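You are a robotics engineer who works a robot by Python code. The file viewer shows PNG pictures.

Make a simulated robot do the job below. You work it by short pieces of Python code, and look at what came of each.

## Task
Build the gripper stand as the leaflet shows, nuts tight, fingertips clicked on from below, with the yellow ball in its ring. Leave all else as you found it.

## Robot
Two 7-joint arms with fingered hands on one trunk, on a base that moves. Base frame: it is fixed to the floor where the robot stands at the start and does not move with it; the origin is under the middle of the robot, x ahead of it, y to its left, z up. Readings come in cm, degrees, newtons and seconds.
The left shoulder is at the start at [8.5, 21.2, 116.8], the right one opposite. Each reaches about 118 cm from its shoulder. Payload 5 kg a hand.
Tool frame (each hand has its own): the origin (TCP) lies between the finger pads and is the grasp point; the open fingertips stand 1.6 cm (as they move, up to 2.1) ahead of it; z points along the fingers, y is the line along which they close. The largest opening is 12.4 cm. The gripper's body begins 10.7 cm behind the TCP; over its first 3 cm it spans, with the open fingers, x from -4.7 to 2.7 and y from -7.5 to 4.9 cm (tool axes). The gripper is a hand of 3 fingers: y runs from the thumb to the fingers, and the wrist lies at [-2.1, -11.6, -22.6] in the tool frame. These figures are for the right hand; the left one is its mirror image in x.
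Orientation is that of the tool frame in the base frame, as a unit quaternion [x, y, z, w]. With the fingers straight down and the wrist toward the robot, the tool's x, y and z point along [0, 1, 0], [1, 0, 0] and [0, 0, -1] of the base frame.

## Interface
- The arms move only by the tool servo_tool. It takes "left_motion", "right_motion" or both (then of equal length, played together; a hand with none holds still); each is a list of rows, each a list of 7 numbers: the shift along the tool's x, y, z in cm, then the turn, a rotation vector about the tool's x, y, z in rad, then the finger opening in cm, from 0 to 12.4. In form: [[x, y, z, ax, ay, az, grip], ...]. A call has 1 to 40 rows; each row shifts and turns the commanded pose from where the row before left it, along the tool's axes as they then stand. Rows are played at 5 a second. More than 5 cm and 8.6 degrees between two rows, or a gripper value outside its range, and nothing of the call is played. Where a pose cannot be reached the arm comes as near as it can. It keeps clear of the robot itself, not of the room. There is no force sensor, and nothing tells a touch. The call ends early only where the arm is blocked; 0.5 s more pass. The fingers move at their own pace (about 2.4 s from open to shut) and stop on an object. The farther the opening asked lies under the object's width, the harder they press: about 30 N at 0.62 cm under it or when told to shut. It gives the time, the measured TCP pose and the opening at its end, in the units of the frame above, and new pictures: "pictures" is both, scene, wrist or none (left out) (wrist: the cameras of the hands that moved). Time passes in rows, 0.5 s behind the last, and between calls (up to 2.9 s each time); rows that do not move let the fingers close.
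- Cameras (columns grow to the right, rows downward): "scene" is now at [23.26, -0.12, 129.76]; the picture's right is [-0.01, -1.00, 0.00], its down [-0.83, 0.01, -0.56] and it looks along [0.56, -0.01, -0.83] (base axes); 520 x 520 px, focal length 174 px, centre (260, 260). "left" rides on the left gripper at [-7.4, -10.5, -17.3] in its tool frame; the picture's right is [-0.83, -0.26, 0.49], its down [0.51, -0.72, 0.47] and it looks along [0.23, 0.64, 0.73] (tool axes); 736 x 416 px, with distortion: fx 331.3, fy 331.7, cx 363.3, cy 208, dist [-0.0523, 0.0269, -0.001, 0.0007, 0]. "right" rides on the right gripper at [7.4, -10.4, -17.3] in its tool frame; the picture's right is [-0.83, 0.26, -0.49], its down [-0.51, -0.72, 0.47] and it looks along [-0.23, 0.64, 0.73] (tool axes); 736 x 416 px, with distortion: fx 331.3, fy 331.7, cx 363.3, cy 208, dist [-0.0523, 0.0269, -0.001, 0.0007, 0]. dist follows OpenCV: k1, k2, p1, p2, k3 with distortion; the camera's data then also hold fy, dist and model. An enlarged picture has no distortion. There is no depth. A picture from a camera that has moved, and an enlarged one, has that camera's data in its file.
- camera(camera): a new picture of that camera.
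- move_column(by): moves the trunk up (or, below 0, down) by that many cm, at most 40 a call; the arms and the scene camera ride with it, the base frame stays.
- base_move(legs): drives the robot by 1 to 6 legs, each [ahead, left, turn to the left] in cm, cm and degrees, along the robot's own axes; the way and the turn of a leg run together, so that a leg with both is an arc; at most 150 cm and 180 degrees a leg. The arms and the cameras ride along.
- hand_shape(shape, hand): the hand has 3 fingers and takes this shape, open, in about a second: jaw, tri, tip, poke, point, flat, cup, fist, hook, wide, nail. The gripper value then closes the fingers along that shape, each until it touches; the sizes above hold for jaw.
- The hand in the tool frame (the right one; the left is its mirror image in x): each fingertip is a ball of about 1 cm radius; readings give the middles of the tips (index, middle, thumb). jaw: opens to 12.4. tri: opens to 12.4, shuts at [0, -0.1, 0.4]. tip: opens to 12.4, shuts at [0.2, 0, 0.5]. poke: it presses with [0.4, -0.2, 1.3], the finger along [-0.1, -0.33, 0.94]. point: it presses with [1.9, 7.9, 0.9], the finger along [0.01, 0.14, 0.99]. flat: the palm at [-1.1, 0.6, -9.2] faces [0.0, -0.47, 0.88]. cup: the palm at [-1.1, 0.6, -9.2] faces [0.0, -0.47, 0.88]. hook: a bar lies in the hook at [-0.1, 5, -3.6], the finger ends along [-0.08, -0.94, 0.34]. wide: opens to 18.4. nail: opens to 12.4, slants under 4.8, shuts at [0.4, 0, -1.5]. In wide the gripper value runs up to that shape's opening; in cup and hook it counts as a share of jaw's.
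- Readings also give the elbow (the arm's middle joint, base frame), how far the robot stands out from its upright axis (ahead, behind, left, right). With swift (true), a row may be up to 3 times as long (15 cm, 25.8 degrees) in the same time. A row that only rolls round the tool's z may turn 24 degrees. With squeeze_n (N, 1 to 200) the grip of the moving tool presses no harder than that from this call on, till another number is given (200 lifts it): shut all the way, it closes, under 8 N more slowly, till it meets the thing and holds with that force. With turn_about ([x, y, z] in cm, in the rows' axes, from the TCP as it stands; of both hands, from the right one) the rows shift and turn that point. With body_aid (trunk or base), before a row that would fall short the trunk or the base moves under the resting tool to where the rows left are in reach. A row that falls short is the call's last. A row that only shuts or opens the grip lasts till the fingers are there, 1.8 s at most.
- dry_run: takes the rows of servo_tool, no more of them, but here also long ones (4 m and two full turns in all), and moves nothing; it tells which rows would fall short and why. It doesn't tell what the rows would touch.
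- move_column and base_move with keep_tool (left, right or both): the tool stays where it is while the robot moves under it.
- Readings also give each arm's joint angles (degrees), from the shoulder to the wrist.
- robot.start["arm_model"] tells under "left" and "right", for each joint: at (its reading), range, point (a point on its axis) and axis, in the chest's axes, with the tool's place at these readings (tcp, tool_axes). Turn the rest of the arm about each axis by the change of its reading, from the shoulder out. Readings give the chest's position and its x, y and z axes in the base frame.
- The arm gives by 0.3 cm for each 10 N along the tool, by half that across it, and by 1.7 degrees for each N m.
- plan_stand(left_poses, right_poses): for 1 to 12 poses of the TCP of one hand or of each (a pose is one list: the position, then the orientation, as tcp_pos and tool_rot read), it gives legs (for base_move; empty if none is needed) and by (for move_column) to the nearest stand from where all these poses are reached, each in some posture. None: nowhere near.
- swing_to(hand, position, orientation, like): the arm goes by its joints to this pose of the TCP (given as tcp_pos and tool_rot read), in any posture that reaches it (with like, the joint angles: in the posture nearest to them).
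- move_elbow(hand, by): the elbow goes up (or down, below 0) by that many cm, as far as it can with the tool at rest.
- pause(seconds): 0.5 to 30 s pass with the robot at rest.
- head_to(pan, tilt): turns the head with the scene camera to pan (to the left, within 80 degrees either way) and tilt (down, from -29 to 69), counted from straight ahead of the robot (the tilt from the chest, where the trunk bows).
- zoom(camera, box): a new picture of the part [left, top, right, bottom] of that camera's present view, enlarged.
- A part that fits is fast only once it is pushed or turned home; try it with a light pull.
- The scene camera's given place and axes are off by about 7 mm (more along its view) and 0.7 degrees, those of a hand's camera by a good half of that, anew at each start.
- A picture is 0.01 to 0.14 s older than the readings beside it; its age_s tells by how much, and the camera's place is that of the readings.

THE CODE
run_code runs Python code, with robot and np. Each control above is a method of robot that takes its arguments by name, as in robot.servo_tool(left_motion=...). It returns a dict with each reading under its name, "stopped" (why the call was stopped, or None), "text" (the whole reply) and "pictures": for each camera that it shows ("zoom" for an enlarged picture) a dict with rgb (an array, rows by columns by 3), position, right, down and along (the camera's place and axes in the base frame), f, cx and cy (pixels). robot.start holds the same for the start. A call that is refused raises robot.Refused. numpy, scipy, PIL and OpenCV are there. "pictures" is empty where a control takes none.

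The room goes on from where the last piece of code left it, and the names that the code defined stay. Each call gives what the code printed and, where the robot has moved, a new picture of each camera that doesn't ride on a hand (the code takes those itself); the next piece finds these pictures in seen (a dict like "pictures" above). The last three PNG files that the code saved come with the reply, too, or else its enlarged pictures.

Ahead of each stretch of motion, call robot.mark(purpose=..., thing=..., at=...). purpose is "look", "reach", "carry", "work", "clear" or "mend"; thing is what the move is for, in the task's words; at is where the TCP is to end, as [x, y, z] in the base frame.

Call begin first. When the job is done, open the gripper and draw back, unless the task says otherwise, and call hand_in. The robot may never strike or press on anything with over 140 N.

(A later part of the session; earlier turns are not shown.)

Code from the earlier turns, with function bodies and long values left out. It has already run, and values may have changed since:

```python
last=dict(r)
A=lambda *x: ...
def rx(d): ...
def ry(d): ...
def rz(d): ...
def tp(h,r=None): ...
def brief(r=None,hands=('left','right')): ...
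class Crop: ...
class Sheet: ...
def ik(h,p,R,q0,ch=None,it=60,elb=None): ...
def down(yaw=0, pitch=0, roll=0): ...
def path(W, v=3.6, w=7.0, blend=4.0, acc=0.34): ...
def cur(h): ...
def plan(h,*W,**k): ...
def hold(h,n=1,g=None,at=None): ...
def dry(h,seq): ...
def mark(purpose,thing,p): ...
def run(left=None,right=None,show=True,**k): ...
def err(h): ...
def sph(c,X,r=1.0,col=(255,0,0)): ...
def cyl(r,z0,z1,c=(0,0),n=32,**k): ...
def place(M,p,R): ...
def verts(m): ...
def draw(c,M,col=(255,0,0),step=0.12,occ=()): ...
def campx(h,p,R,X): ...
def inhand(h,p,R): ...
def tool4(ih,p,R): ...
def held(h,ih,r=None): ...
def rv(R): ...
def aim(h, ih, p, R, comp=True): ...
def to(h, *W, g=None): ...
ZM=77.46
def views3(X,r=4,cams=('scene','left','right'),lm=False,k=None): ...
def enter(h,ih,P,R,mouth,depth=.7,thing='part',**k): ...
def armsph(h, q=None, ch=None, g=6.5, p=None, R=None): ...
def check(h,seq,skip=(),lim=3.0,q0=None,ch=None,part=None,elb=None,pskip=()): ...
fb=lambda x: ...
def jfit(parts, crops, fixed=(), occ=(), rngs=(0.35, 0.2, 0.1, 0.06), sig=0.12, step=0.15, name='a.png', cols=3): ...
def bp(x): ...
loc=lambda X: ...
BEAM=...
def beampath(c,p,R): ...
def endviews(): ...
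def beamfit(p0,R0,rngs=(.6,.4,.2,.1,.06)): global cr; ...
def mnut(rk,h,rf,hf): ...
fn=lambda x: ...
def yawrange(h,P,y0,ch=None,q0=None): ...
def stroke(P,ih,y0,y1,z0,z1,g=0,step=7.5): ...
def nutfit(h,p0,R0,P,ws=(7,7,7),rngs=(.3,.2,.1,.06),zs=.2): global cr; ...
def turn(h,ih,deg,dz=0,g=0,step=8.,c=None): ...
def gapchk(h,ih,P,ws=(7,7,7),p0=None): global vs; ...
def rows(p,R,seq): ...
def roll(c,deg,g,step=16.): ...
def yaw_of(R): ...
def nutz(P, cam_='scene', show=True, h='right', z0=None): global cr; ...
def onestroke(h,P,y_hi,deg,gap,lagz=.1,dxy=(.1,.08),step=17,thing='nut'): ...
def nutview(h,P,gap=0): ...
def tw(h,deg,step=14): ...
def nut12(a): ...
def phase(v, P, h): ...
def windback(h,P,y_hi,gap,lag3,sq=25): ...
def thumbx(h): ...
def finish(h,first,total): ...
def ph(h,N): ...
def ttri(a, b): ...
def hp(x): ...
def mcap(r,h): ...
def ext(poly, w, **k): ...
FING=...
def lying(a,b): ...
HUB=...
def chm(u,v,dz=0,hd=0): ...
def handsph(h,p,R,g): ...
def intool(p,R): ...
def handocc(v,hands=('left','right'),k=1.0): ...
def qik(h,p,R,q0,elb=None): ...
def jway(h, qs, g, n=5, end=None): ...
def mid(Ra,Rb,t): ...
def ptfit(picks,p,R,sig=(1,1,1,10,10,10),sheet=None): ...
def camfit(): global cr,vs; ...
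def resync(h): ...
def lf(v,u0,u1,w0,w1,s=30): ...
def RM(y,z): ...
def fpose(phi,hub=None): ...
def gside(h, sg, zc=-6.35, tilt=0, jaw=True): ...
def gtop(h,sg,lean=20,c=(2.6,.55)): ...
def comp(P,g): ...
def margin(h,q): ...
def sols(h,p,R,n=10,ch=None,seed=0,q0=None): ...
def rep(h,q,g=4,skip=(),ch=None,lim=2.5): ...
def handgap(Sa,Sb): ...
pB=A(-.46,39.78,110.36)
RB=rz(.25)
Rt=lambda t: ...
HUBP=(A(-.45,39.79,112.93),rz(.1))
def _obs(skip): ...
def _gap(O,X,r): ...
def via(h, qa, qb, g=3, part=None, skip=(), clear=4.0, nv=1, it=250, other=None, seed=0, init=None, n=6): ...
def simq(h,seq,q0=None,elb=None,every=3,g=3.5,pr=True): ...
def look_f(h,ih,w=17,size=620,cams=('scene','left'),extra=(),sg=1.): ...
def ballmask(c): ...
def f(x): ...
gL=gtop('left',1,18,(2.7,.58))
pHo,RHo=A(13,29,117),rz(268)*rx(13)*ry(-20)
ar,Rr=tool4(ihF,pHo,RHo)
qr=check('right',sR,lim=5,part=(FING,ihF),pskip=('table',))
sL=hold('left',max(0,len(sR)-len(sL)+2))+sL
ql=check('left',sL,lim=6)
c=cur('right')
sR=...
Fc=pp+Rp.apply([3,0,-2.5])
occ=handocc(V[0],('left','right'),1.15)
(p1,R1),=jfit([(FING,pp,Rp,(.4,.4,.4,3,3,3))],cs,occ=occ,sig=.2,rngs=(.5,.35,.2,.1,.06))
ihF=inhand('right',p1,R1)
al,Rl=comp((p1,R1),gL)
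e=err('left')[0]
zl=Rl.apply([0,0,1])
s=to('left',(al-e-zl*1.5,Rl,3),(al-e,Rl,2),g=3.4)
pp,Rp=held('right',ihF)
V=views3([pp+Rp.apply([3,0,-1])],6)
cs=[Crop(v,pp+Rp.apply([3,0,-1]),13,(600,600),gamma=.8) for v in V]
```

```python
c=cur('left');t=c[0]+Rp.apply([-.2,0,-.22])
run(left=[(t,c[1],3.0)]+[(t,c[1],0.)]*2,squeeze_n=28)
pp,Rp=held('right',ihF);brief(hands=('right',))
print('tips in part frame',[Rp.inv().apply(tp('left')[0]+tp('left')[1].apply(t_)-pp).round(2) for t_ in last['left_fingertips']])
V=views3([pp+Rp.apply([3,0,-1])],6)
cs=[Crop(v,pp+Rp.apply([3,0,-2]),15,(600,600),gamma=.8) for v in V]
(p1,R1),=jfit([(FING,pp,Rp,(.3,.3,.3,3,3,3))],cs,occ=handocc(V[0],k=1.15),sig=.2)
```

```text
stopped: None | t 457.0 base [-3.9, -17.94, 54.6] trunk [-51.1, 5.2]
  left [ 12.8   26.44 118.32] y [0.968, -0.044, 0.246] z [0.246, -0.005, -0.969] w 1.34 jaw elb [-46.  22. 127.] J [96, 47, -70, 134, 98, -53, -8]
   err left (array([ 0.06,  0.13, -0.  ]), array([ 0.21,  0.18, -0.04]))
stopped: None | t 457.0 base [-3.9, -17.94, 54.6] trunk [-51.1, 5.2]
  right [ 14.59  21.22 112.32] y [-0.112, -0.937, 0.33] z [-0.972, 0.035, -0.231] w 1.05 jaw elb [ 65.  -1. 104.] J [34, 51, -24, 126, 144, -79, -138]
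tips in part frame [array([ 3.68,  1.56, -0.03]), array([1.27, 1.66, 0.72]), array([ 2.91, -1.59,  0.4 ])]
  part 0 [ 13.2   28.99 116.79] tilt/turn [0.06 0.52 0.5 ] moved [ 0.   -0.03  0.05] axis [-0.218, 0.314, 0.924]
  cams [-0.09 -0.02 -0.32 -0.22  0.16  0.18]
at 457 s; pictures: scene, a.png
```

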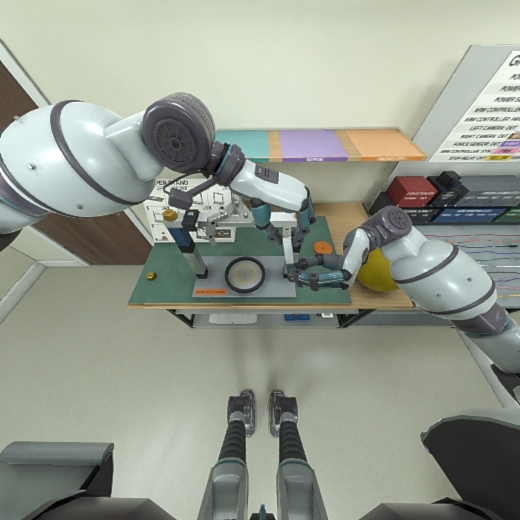

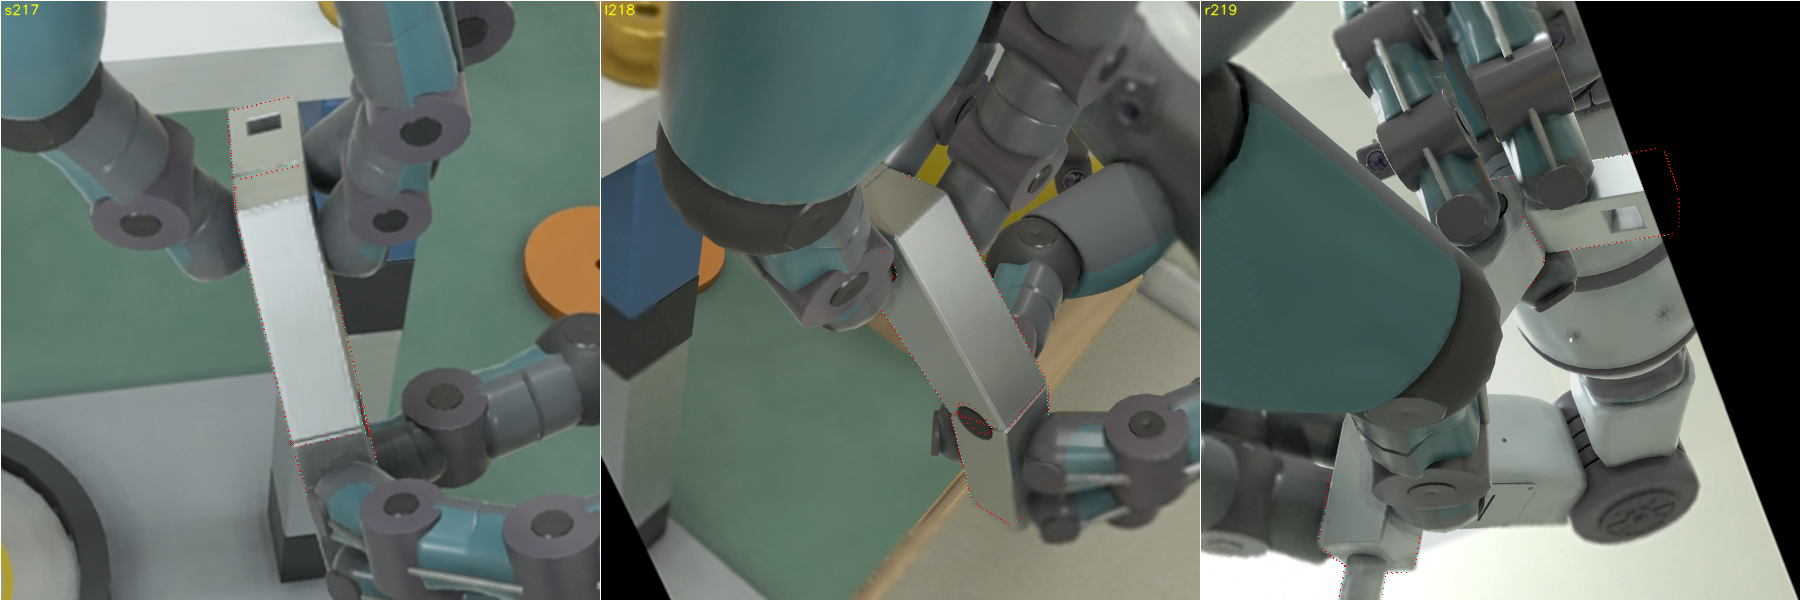

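```python
ihF=inhand('left',p1,R1)
c=cur('right');zt=c[1].apply([0,0,1]);pwr,Rwr=A(34,47,120),down(70,32)
sR=hold('right',3,3.6)+path([(c[0],c[1],3.6),(c[0]-zt*5,c[1],4.,.6),(A(30,30,116),mid(c[1],Rwr,.45),6.),(pwr,Rwr,9.5)],blend=5)
simq('right',sR,every=4);check('right',sR,lim=6);dry('right',sR)
print(campx('right',pwr,Rwr,[fpose(330)[0],fpose(330)[0]+[5,-3,-9]]))
P330=fpose(330);a,Ra=tool4(ihF,P330[0]+P330[1].apply([2,-1,3.4]),P330[1])
c=cur('left')
sL=hold('left',8)+plan('left',(A(9,30,121),mid(c[1],Ra,.6),0.),(a,Ra,0.,.6),blend=4)
simq('left',sL[7:],every=3,g=2);check('left',sL,lim=6,part=(FING,ihF));dry('left',sL)
qr=A(last['right_joint angles']);ql=A(last['left_joint angles']);n=max(len(sL),len(sR));out=[]
for i in range(n):
    pr,Rr_,gr=sR[min(i,len(sR)-1)];pl,Rl_,_=sL[min(i,len(sL)-1)];qr=ik('right',pr,Rr_,qr,it=12)[0];ql=ik('left',pl,Rl_,ql,it=12)[0]
    out.append(round(handgap(armsph('right',qr,None,gr),armsph('left',ql,None,2)+[(v,0,'P') for m in place(FING,pl+Rl_.apply(ihF[0]),Rl_*ihF[1]) for v in verts(m)])[0],1))
print(out)
```

```text
0 [ 14.  22. 113.] J [32, 45, -18, 125, 141, -83, -132] m 18 elb [ 61.  -1. 100.] | 
4 [ 17.  21. 113.] J [27, 36, -6, 125, 138, -93, -123] m 19 elb [56. -3. 95.] | 
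8 [ 25.  26. 115.] J [24, 39, 7, 121, 138, -89, -104] m 22 elb [59. -5. 96.] | 
12 [ 31.  33. 117.] J [28, 42, 11, 117, 129, -82, -79] m 26 elb [61. -3. 99.] | 
16 [ 33.  43. 119.] J [40, 48, 2, 111, 116, -75, -52] m 32 elb [ 64.   3. 105.] | 
19 [ 34.  47. 120.] J [49, 51, -6, 107, 109, -74, -40] m 36 elb [ 65.   6. 108.] | 
right 20 rows ikerr 0.0 end J [ 49.  51.  -6. 107. 109. -74. -40.] elb [ 65.   6. 108.] | gaps: 
right 20 rows: every row is in reach
right fingertips at the last pose, as now bent (base frame): [[53.5, 19.1, 120.1], [55.3, 20.6, 120.3], [55.6, 17.4, 118.7]]
[[210. 129.  48.]
 [150. 194.  47.]]
0 [ 13.  26. 118.] J [95, 47, -69, 134, 98, -53, -8] m 10 elb [-46.  22. 126.] | 
3 [ 12.  27. 119.] J [100, 47, -71, 137, 86, -57, 10] m 7 elb [-47.  22. 129.] | 
6 [ 10.  29. 121.] J [107, 45, -73, 140, 73, -70, 35] m 3 elb [-45.  24. 133.] | 
9 [  8.  32. 120.] J [113, 41, -79, 140, 66, -80, 50] m 3 elb [-43.  26. 137.] | 
12 [  7.  34. 119.] J [118, 38, -87, 139, 63, -87, 61] m 5 elb [-40.  27. 140.] | hub 4.1(tip)
14 [  7.  35. 118.] J [122, 36, -92, 138, 62, -89, 67] m 6 elb [-39.  27. 143.] | hub 3.1(tip), beam 4.1(tip)
left 22 rows ikerr 0.0 end J [122.  36. -92. 138.  62. -89.  67.] elb [-39.  27. 143.] | gaps: hub* 2.2(PART@21), hub 3.1(tip@21), beam* 3.6(PART@21), beam 4.1(tip@21), f210* 5.3(PART@21), f90* 5.9(PART@21)
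left 22 rows: every row is in reach
left fingertips at the last pose, as now bent (base frame): [[27.0, 24.6, 117.5], [26.0, 26.8, 118.3], [23.8, 23.9, 117.9]]
[np.float64(1.2), np.float64(1.2), np.float64(1.2), np.float64(1.0), np.float64(2.0), np.float64(3.7), np.float64(4.8), np.float64(5.3), np.float64(6.7), np.float64(8.3), np.float64(10.2), np.float64(11.8), np.float64(12.9), np.float64(13.9), np.float64(14.9), np.float64(15.9), np.float64(17.1), np.float64(18.5), np.float64(19.4), np.float64(19.6), np.float64(19.3), np.float64(19.1)]
at 457 s; pictures: scene
```

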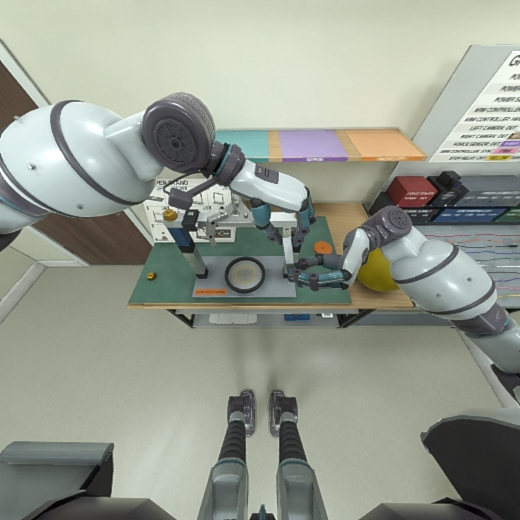

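```python
c=cur('right');pwr=A(31,47.5,120)
sR=hold('right',3,3.6)+path([(c[0],c[1],3.6),(c[0]-zt*5,c[1],4.,.6),(A(29,30,116),mid(c[1],Rwr,.45),6.),(pwr,Rwr,9.5)],blend=5)
check('right',sR,lim=6)
mark('carry','finger part',a);run(left=sL,right=sR)
print(last['left_fingertips'])
Pf,Ph=look_f('left',ihF,w=22,size=620,cams=('scene','left','right'),extra=OBST['f90']+OBST['f210'],sg=1.3)
```

```text
right 20 rows ikerr 0.0 end J [ 51.  49.  -8. 109. 107. -72. -37.] elb [ 64.   8. 108.] | gaps: 
stopped: None | t 462.9 base [-3.9, -17.94, 54.6] trunk [-51.1, 5.2]
  left [  6.53  34.66 118.18] y [0.512, 0.859, 0.004] z [-0.267, 0.164, -0.95] w 1.21 jaw elb [-38.  28. 137.] J [113, 36, -83, 138, 59, -96, 62]
  right [ 31.05  47.42 119.85] y [-0.797, 0.288, 0.531] z [-0.498, 0.184, -0.847] w 9.45 jaw elb [ 71.   4. 119.] J [61, 65, -31, 109, 122, -55, -46]
   err left (array([-0.02, -0.02, -0.05]), array([ 0.18,  0.16, -0.23]))
   err right (array([ 0.05, -0.08, -0.15]), array([ 0.21, -0.01,  0.01]))
[[-0.92, 1.45, 0.49], [1.48, 1.52, 0.46], [-0.06, -1.71, 0.33]]
  part 0 [  3.91  36.15 117.56] tilt/turn [-1.44 -1.2   0.3 ] moved [-0.06  0.07  0.07] axis [-0.018, 0.022, 1.0]
  part 1 [ -0.48  39.75 112.89] tilt/turn [-0.1  -0.09 -0.04] moved [-0.03 -0.04 -0.04] axis [-0.001, 0.002, 1.0]
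  cams [-0.03  0.04  0.02 -0.2  -0.03 -0.13]
at 463 s; pictures: scene, a.png
```

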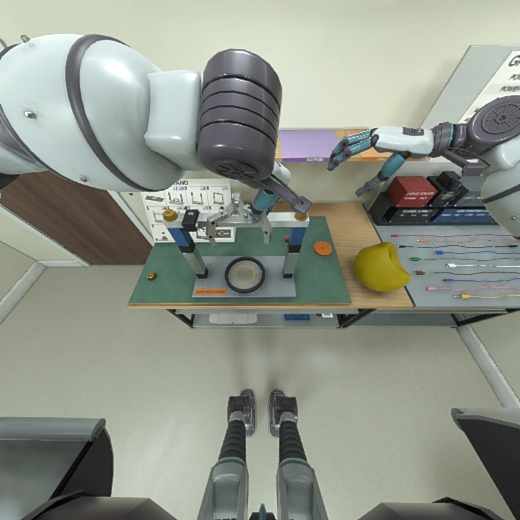

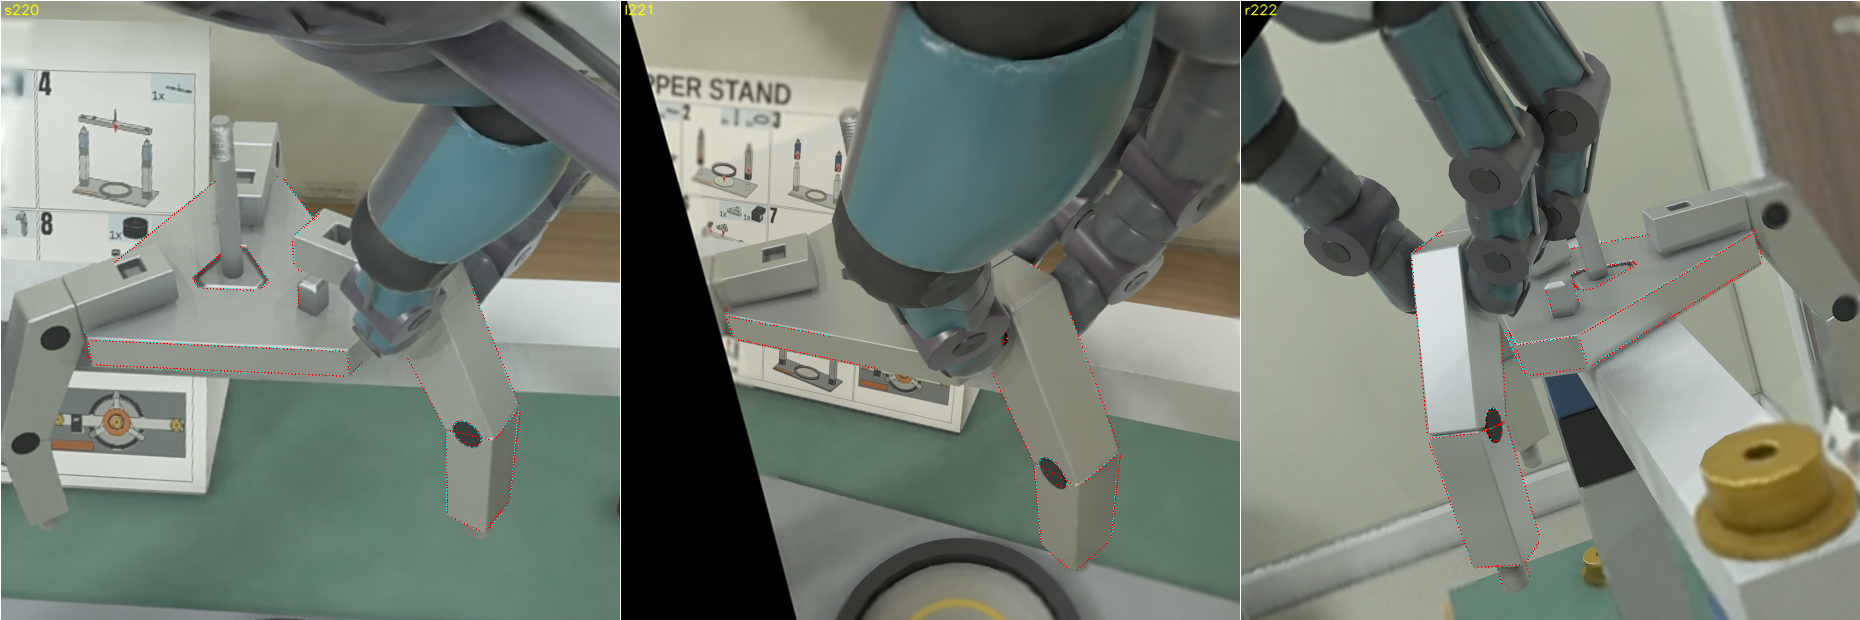

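```python
ihF=inhand('left',*Pf);Pt=fpose(330,(Ph[0],rz(rv(Ph[1])[2])))
a,Ra=aim('left',ihF,Pt[0]+[0,0,1.85],Pt[1])
s=plan('left',(a,Ra,0.,.4));check('left',s,lim=4,part=(FING,ihF))
mark('carry','finger part',a);run(left=s)
Pf,Ph=look_f('left',ihF,w=19,size=620,cams=('scene','left','right'),extra=OBST['f90']+OBST['f210'])
Pt=fpose(330,Ph);print('rel',Pt[1].inv().apply(Pf[0]-Pt[0]),rv(Pf[1]*Pt[1].inv()))
```

```text
left 3 rows ikerr 0.0 end J [119.  37. -93. 137.  58. -89.  64.] elb [-40.  27. 141.] | gaps: hub* 1.1(PART@1), hub 1.2(tip@2), beam* 1.8(PART@2), beam 1.9(tip@2), f210* 3.3(PART@2), f90* 3.3(PART@2)
stopped: None | t 464.0 base [-3.9, -17.94, 54.6] trunk [-51.1, 5.2]
  left [  5.37  36.39 116.56] y [0.511, 0.859, 0.015] z [-0.282, 0.184, -0.942] w 1.21 jaw elb [-40.  28. 135.] J [111, 37, -85, 137, 55, -94, 60]
   err left (array([-0.  , -0.03,  0.04]), array([ 0.18, -0.02, -0.1 ]))
  part 0 [  2.73  37.78 115.96] tilt/turn [-0.21 -0.13  0.33] moved [-0.01 -0.11 -0.06] axis [-0.005, 0.004, 1.0]
  part 1 [ -0.49  39.69 112.91] tilt/turn [-0.31  0.29  0.13] moved [-0.04 -0.1  -0.02] axis [0.005, 0.005, 1.0]
  cams [-0.05 -0.01  0.11 -0.2  -0.03 -0.12]
rel [ 0.04 -0.08  1.85] [ 0.1 -0.6  0.3]
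at 464 s; pictures: scene, a.png
```

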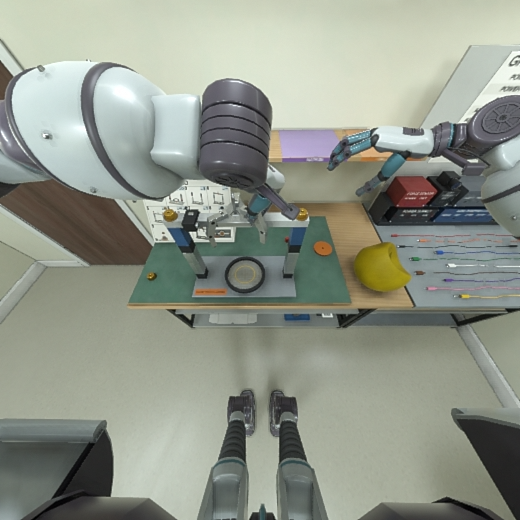

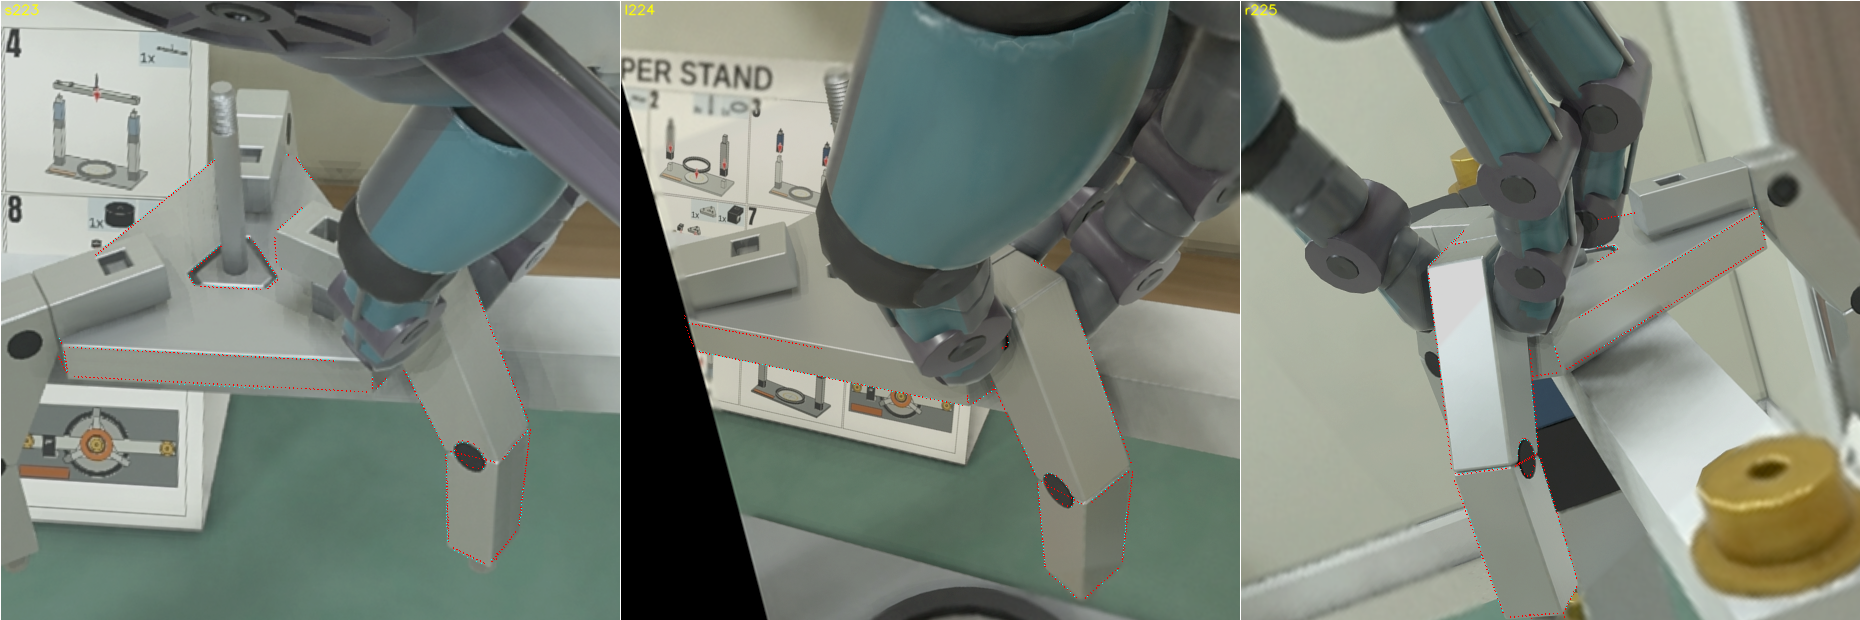

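```python
ihF=inhand('left',*Pf);Pt=fpose(330,(Ph[0],rz(rv(Ph[1])[2])))
ok=enter('left',ihF,Pt[0]+[0,0,-.03],Pt[1],1.27,.6,'finger part');print(ok)
Pf,Ph=look_f('left',ihF,w=19,size=620,cams=('scene','left','right'),extra=OBST['f90']+OBST['f210'])
Pt=fpose(330,Ph);print('rel',Pt[1].inv().apply(Pf[0]-Pt[0]),rv(Pf[1]*Pt[1].inv()))
```

```text
entered: part-seat [0.07 0.14 0.51] [-0.25  0.28  0.2 ] err [ 0.07  0.12 -0.13] [-0.07  0.26  0.09] lag change -0.17 w 1.21
True
  part 0 [  2.67  37.86 114.68] tilt/turn [0.1  0.16 0.44] moved [-0.12 -0.13  0.09] axis [0.008, 0.003, 1.0]
  part 1 [ -0.51  39.71 112.87] tilt/turn [-0.3   0.11  0.19] moved [-0.06 -0.08 -0.06] axis [0.002, 0.005, 1.0]
  cams [-0.03 -0.01  0.09 -0.19 -0.06 -0.16]
rel [-0.02 -0.04  0.61] [0.15 0.32 0.57]
at 465 s; pictures: scene, a.png
```

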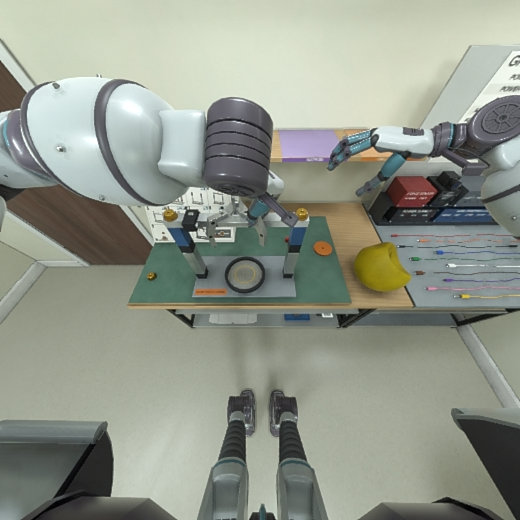

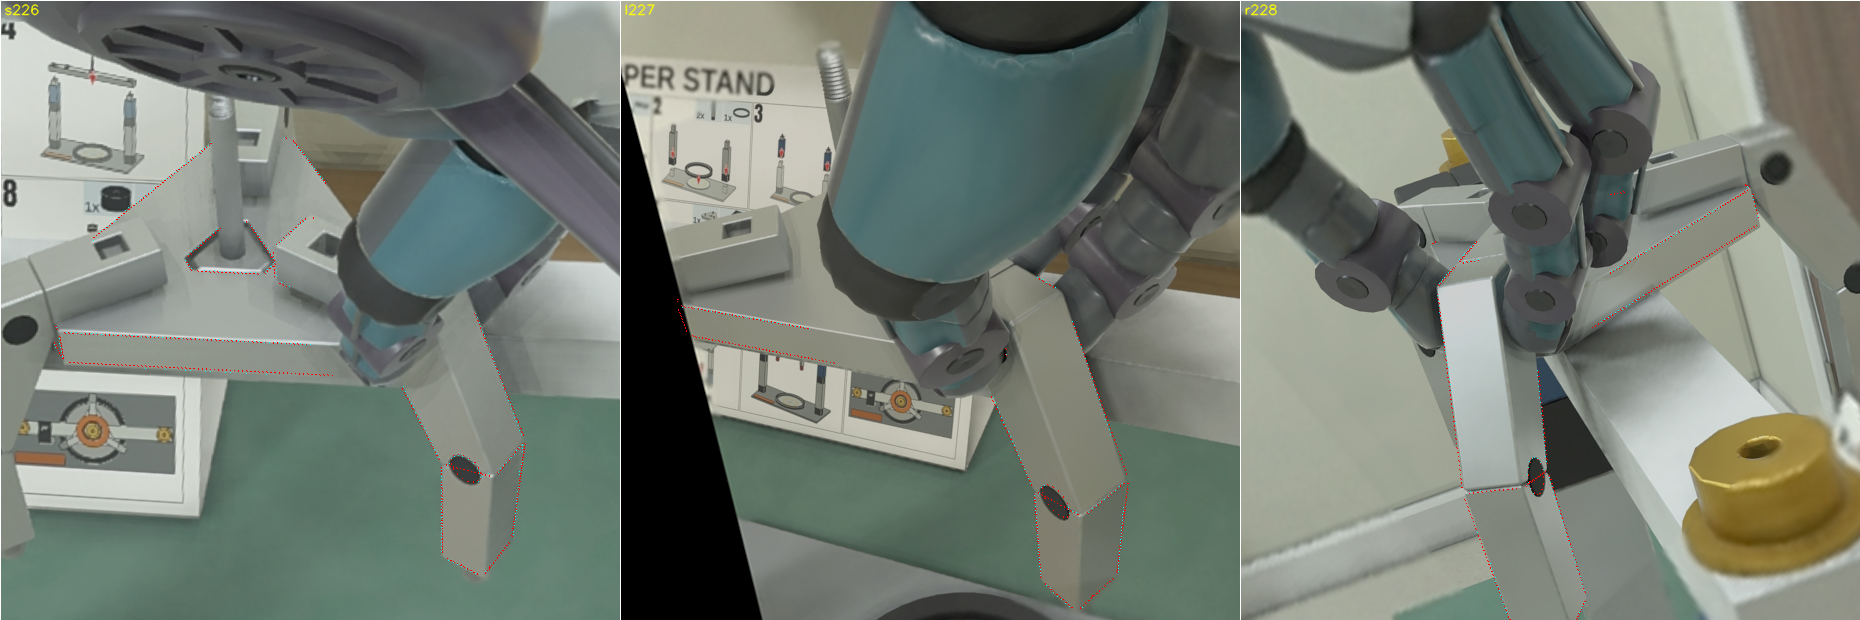

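```python
ihF=inhand('left',*Pf);c=cur('left')
s=to('left',(c[0]+[0,0,-.72],c[1],4));mark('work','finger part',s[-1][0]);run(left=s)
Pf,Ph=look_f('left',ihF,w=19,size=620,cams=('scene','left','right'),extra=OBST['f90']+OBST['f210'])
Pt=fpose(330,Ph);print('rel',Pt[1].inv().apply(Pf[0]-Pt[0]),rv(Pf[1]*Pt[1].inv()))
dc=A(37.9,55.4,ZM);vs_=V[0];vs_.look([dc],5)
def DISCm(r=4.,h=1.1,rh=.42): return [cyl(r,0,h,n=48),cyl(rh,h,h,n=16,edges='t',solid=False)]
cs=[Crop(v,dc+[0,0,.5],12,(500,500),gamma=.8) for v in(vs_,VIEWS['s211'],VIEWS['r198'],VIEWS['l169'])]
for c_ in cs: draw(c_,place(DISCm(),dc,rz(0)))
Sheet(cs,4,'b.png');print(DISC if 'DISC' in globals() else '')
```

```text
stopped: None | t 466.4 base [-3.9, -17.94, 54.6] trunk [-51.1, 5.2]
  left [  5.42  36.59 115.08] y [0.51, 0.86, 0.019] z [-0.29, 0.193, -0.937] w 1.26 jaw elb [-40.  28. 135.] J [110, 37, -86, 137, 53, -94, 60]
   err left (array([0.06, 0.11, 0.5 ]), array([0.54, 0.15, 0.25]))
  part 0 [  2.7   37.92 114.58] tilt/turn [ 2.27 -0.49  0.98] moved [ 0.05  0.08 -0.02] axis [-0.002, -0.047, 0.999]
  part 1 [ -0.49  39.66 112.84] tilt/turn [-0.   -0.2   0.06] moved [-0.04 -0.13 -0.09] axis [-0.004, 0.0, 1.0]
  cams [-0.08 -0.    0.11 -0.26 -0.05 -0.12]
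rel [-0.06  0.08  0.53] [2.72 0.02 1.85]
at 467 s; pictures: scene, a.png, b.png
```

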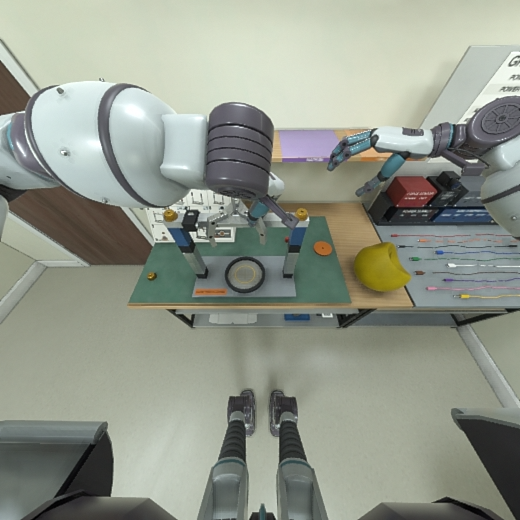

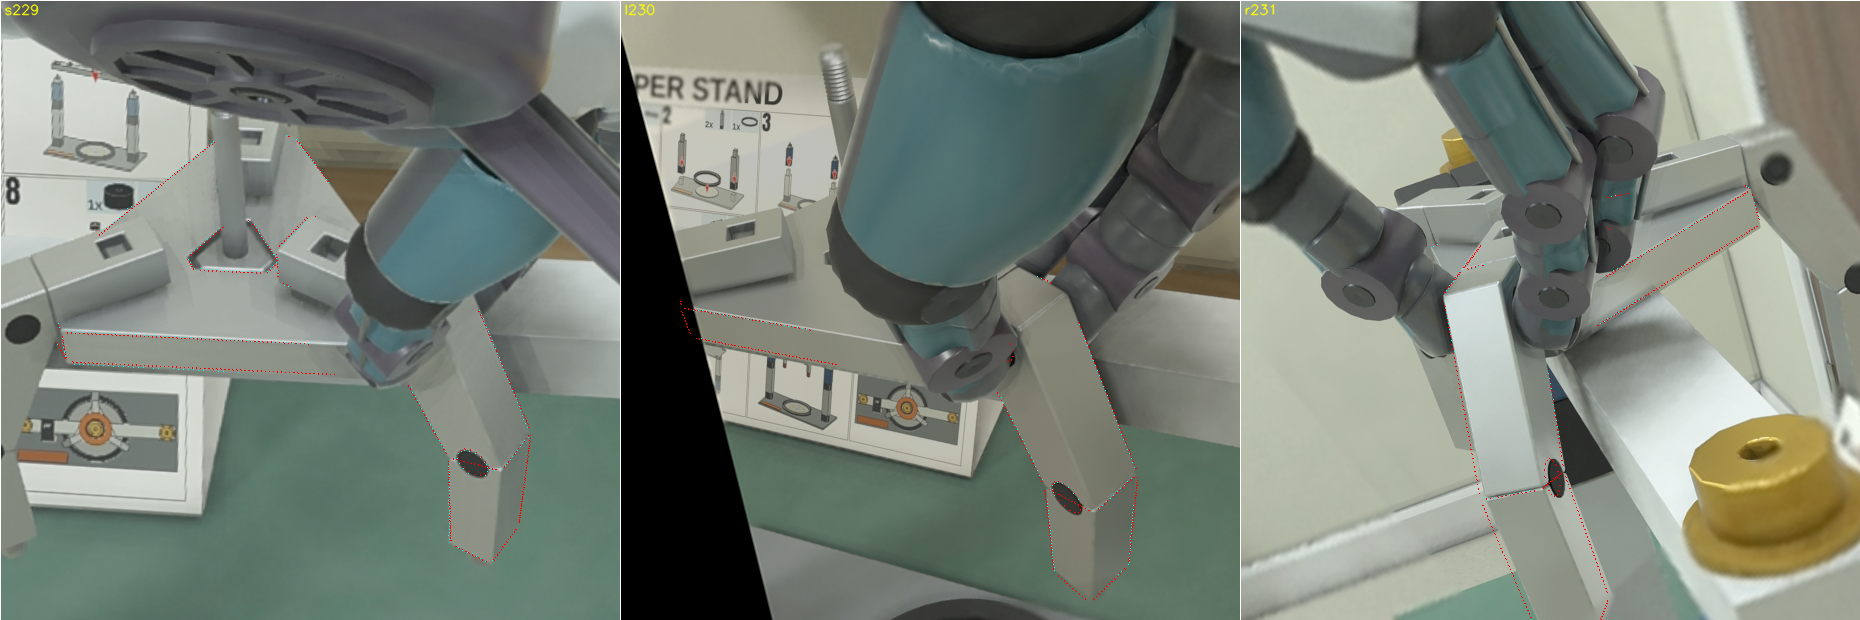

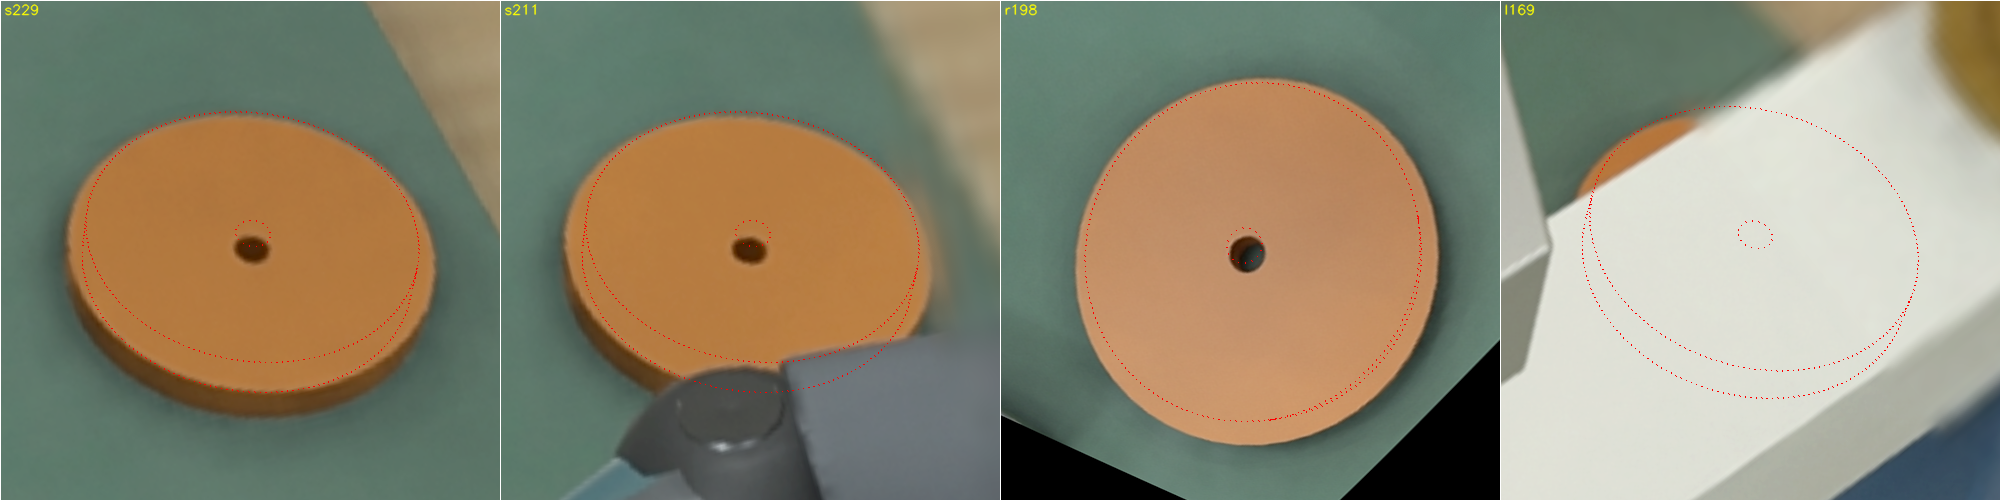

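```python
print('tips in part frame',[Pf[1].inv().apply(tp('left')[0]+tp('left')[1].apply(t_)-Pf[0]).round(2) for t_ in last['left_fingertips']])
print('tips T',[(tp('left')[0]+tp('left')[1].apply(t_)).round(2) for t_ in last['left_fingertips']])
X=Pf[0]+Pf[1].apply([1.3,1,0]);V[2].look([X],2,6)
cs=[Crop(V[2],X,8,(700,700),gamma=.7),Crop(V[0],Pf[0]+[0,0,.3],8,(700,700),gamma=.7)]
tips_=[tp('left')[0]+tp('left')[1].apply(t_) for t_ in last['left_fingertips']]
for c_ in cs:
    for t_ in tips_: sph(c_,t_,1.,(0,255,0))
sh=Sheet(cs,2)
```

```text
tips in part frame [array([ 3.66,  1.57, -0.23]), array([1.57, 1.59, 0.73]), array([ 2.89, -1.59,  0.26])]
tips T [array([  6.67,  37.59, 114.35]), array([  4.83,  38.55, 115.35]), array([  4.5 ,  35.15, 114.72])]
at 467 s; pictures: a.png
```

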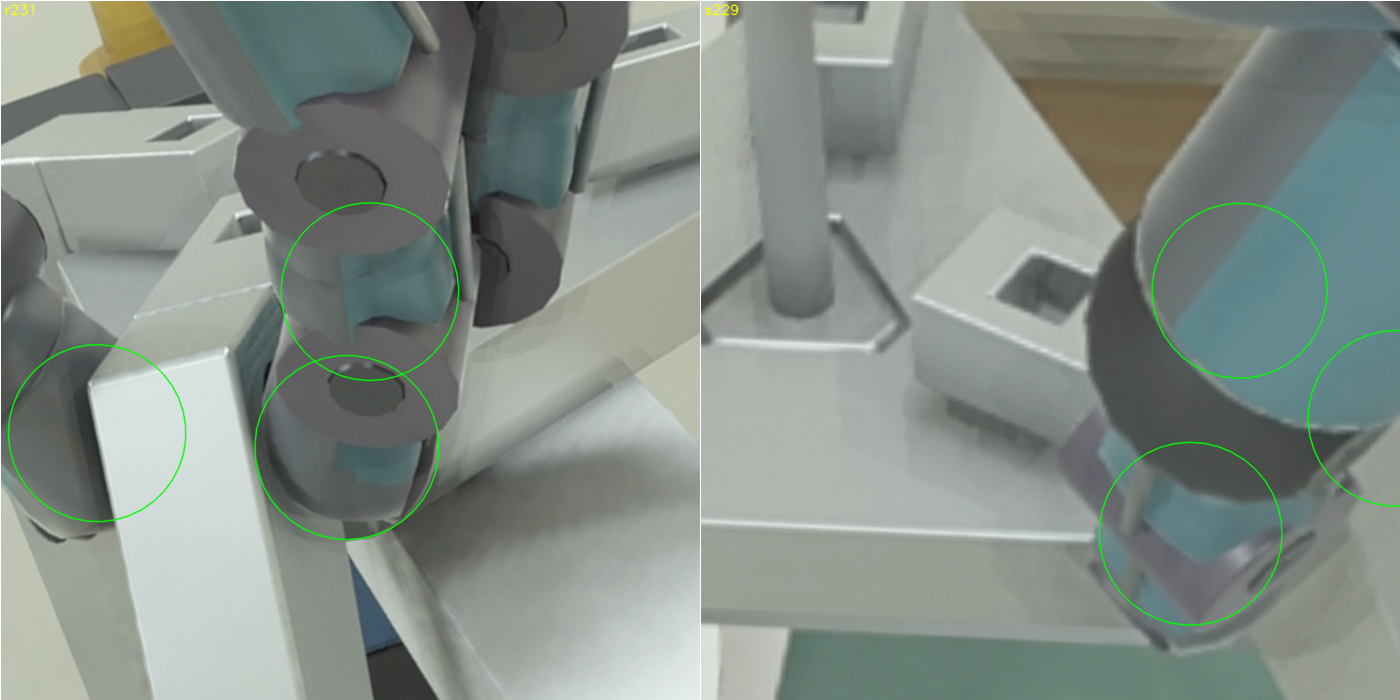

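```python
c=cur('left');ox=fpose(330)[1].apply([1,0,0])
mark('mend','finger part',c[0])
s=to('left',(c[0]+[0,0,.68]+ox*.17-[.04,.08,0],c[1],3));run(left=s)
Pf,Ph=look_f('left',ihF,w=19,size=620,cams=('scene','left','right'),extra=OBST['f90']+OBST['f210'])
Pt=fpose(330,Ph);print('rel',Pt[1].inv().apply(Pf[0]-Pt[0]),rv(Pt[1].inv()*Pf[1]))
print('tips in part frame',[Pf[1].inv().apply(tp('left')[0]+tp('left')[1].apply(t_)-Pf[0]).round(2) for t_ in last['left_fingertips']])
```

```text
stopped: None | t 467.5 base [-3.9, -17.94, 54.6] trunk [-51.1, 5.2]
  left [  5.48  36.42 115.18] y [0.513, 0.858, 0.011] z [-0.291, 0.186, -0.939] w 1.12 jaw elb [-40.  28. 135.] J [110, 37, -86, 137, 54, -95, 60]
   err left (array([ 0.01,  0.1 , -0.08]), array([0.04, 0.27, 0.08]))
  part 0 [  2.77  37.75 114.62] tilt/turn [ 0.03 -0.55  0.45] moved [ 0.06  0.07 -0.08] axis [-0.002, 0.0, 1.0]
  part 1 [ -0.42  39.68 112.86] tilt/turn [ 0.02 -0.08 -0.02] moved [ 0.03 -0.11 -0.07] axis [-0.001, -0.0, 1.0]
  cams [-0.04  0.01 -0.01 -0.24 -0.07 -0.11]
rel [ 0.03 -0.08  0.55] [-0.02 -0.04  1.22]
tips in part frame [array([ 3.71,  1.69, -0.22]), array([1.54, 1.75, 0.57]), array([ 3.03, -1.56,  0.26])]
at 468 s; pictures: scene, a.png
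```

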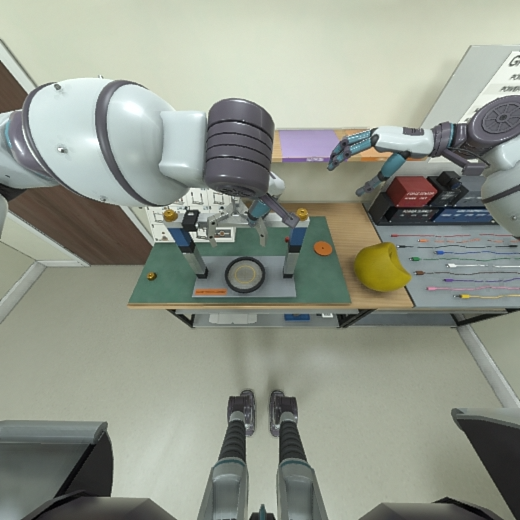

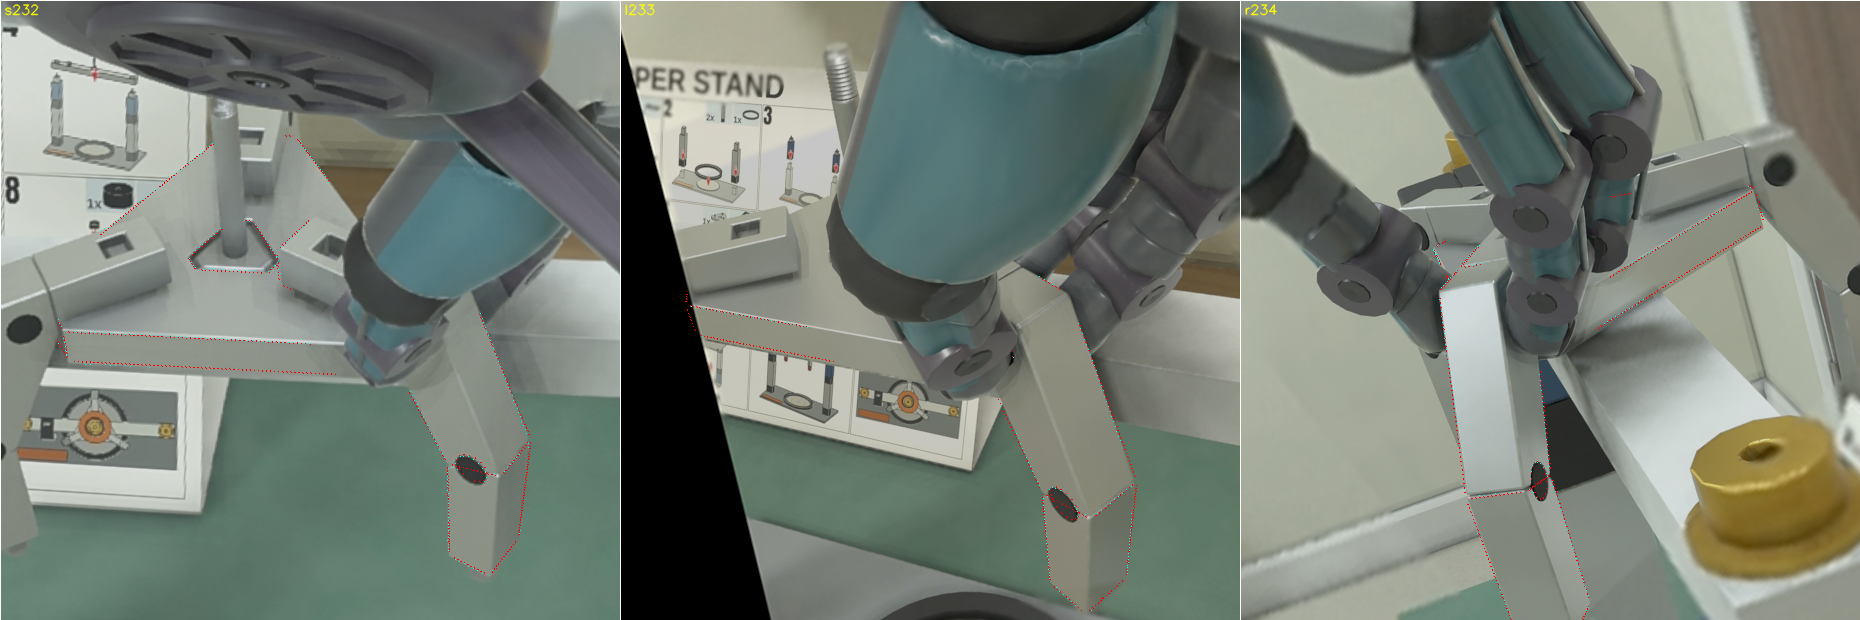

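```python
c=cur('left');mark('clear','finger part',c[0]+[0,0,.7])
run(left=hold('left',2,2.7)+[(c[0]+[0,0,.35],c[1],2.7),(c[0]+[0,0,.7],c[1],2.7)])
Fq=fpose(330,Ph);V=views3([Fq[0]+[2,-1,-1]],7)
cs=[Crop(v,Fq[0]+[1,-.5,-1],17,(620,620),gamma=.8) for v in V]
occ=handocc(V[0],('left','right'),1.15)+place(BEAM,pB,RB)+OBST['f90']+OBST['f210']
Pf,Ph=jfit([(FING,Fq[0]+[0,0,.25],Fq[1]*ry(3),(.2,.2,.4,3,3,3)),(HUB,*HUBP,(.15,.15,.12,2,1,1))],cs,occ=occ,sig=.15,rngs=(.5,.35,.2,.1,.06))
Pt=fpose(330,Ph);print('rel',Pt[1].inv().apply(Pf[0]-Pt[0]),rv(Pt[1].inv()*Pf[1]))
```

```text
stopped: None | t 469.8 base [-3.89, -17.94, 54.6] trunk [-51.1, 5.2]
  left [  5.5   36.39 115.85] y [0.511, 0.859, 0.013] z [-0.287, 0.186, -0.94] w 2.8 jaw elb [-40.  28. 135.] J [111, 37, -86, 137, 54, -94, 60]
   err left (array([ 0.02,  0.08, -0.11]), array([0.07, 0.02, 0.21]))
  part 0 [  2.67  37.83 114.63] tilt/turn [0.3  2.31 0.61] moved [-0.11 -0.    0.32] axis [0.084, -0.031, 0.996]
  part 1 [ -0.47  39.74 112.85] tilt/turn [-0.04 -0.37  0.09] moved [-0.02 -0.05 -0.08] axis [-0.007, 0.001, 1.0]
  cams [-0.08 -0.02  0.14 -0.22 -0.04 -0.14]
rel [-0.01 -0.09  0.57] [-0.99  5.44  0.48]
at 470 s; pictures: scene, a.png
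```

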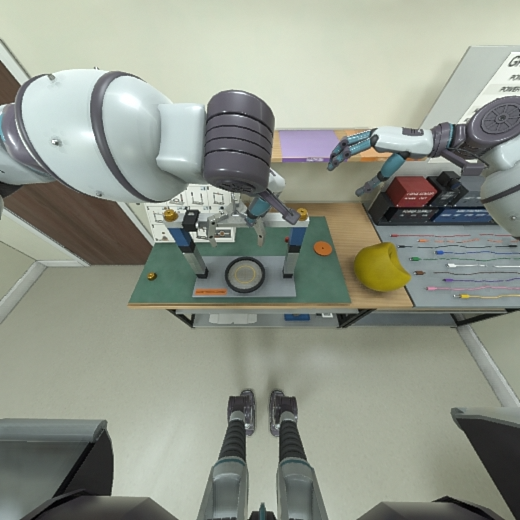

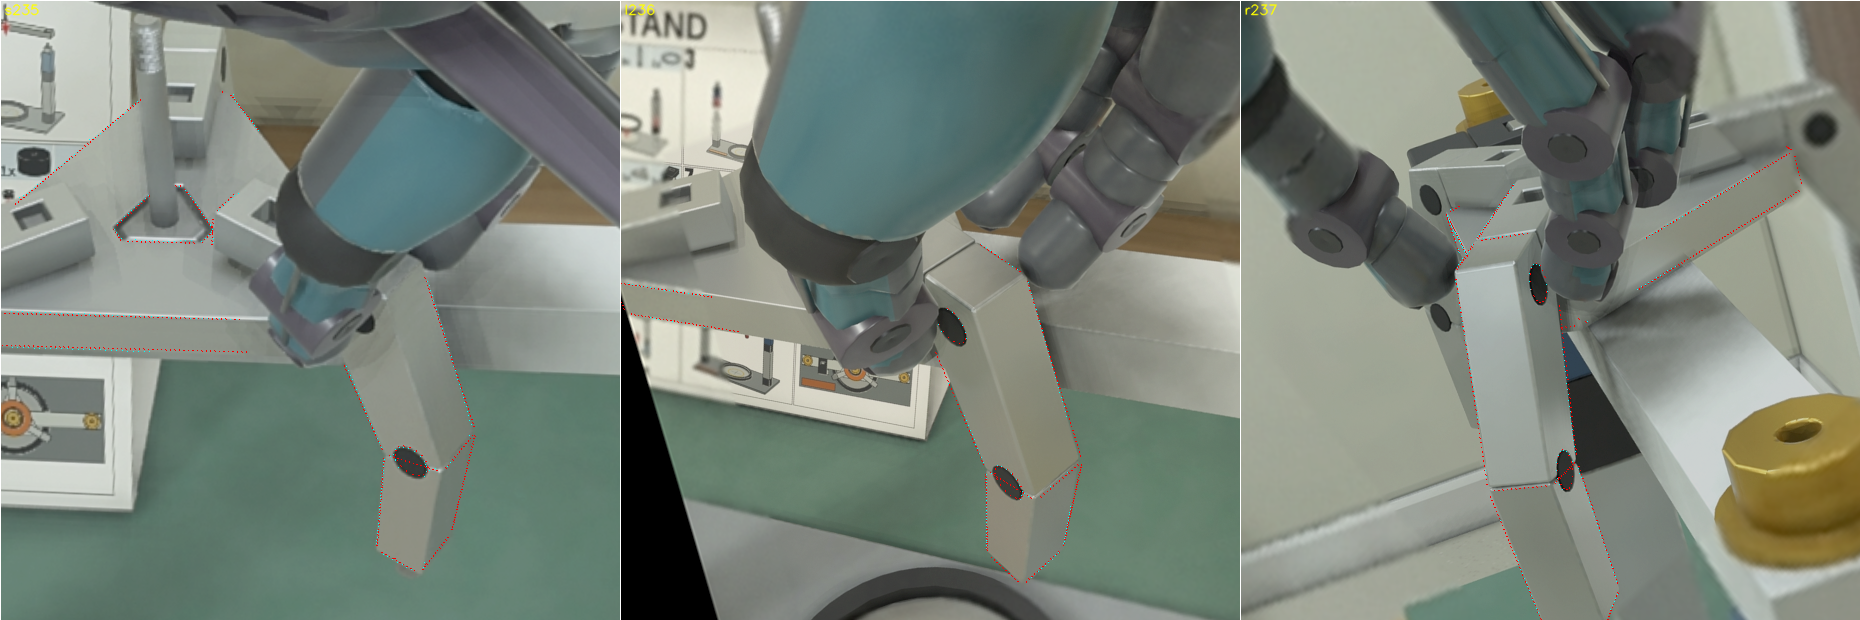

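```python
c=cur('left');th_=tp('left')[0]+tp('left')[1].apply(last['left_fingertips'][2]);print(th_)
Fq=fpose(330,(Ph[0],rz(0.1)));tgt=Fq[0]+Fq[1].apply([-.05,0,0]);d=A(tgt[0],tgt[1],117.55)-th_;print(d)
s=plan('left',(c[0]+[0,0,d[2]+.3],c[1],2.7,.6),(c[0]+d,c[1],2.7,.6),blend=1.2)
OBST['f330']=place(FING[:4],*Pf);check('left',s,lim=3)
mark('mend','finger part',c[0]+d-[0,0,1.3]);run(left=s)
th_=tp('left')[0]+tp('left')[1].apply(last['left_fingertips'][2]);print(th_,tgt)
V=views3([Fq[0]+[0,0,1]],5)
cs=[Crop(v,Fq[0]+[0,0,1.5],11,(600,600),gamma=.8) for v in V]
for c_ in cs: sph(c_,th_,1.,(0,255,0));draw(c_,place(FING,*Pf))
sh=Sheet(cs,3)
```

```text
[  4.12  34.34 115.44]
[-1.43  3.58  2.11]
left 4 rows ikerr 0.0 end J [120.  40. -92. 133.  59. -86.  58.] elb [-41.  26. 141.] | gaps: f330 0.6(tip@0), hub 1.3(tip@3), beam 2.2(tip@3)
stopped: None | t 471.0 base [-3.9, -17.94, 54.6] trunk [-51.1, 5.2]
  left [  3.98  39.97 118.21] y [0.51, 0.86, 0.01] z [-0.291, 0.183, -0.939] w 2.79 jaw elb [-41.  27. 136.] J [112, 39, -84, 133, 57, -92, 55]
   err left (array([-0.07,  0.08,  0.14]), array([-0.05,  0.24,  0.25]))
[  2.6   37.92 117.81] [  2.69  37.92 114.05]
at 471 s; pictures: scene, a.png
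```

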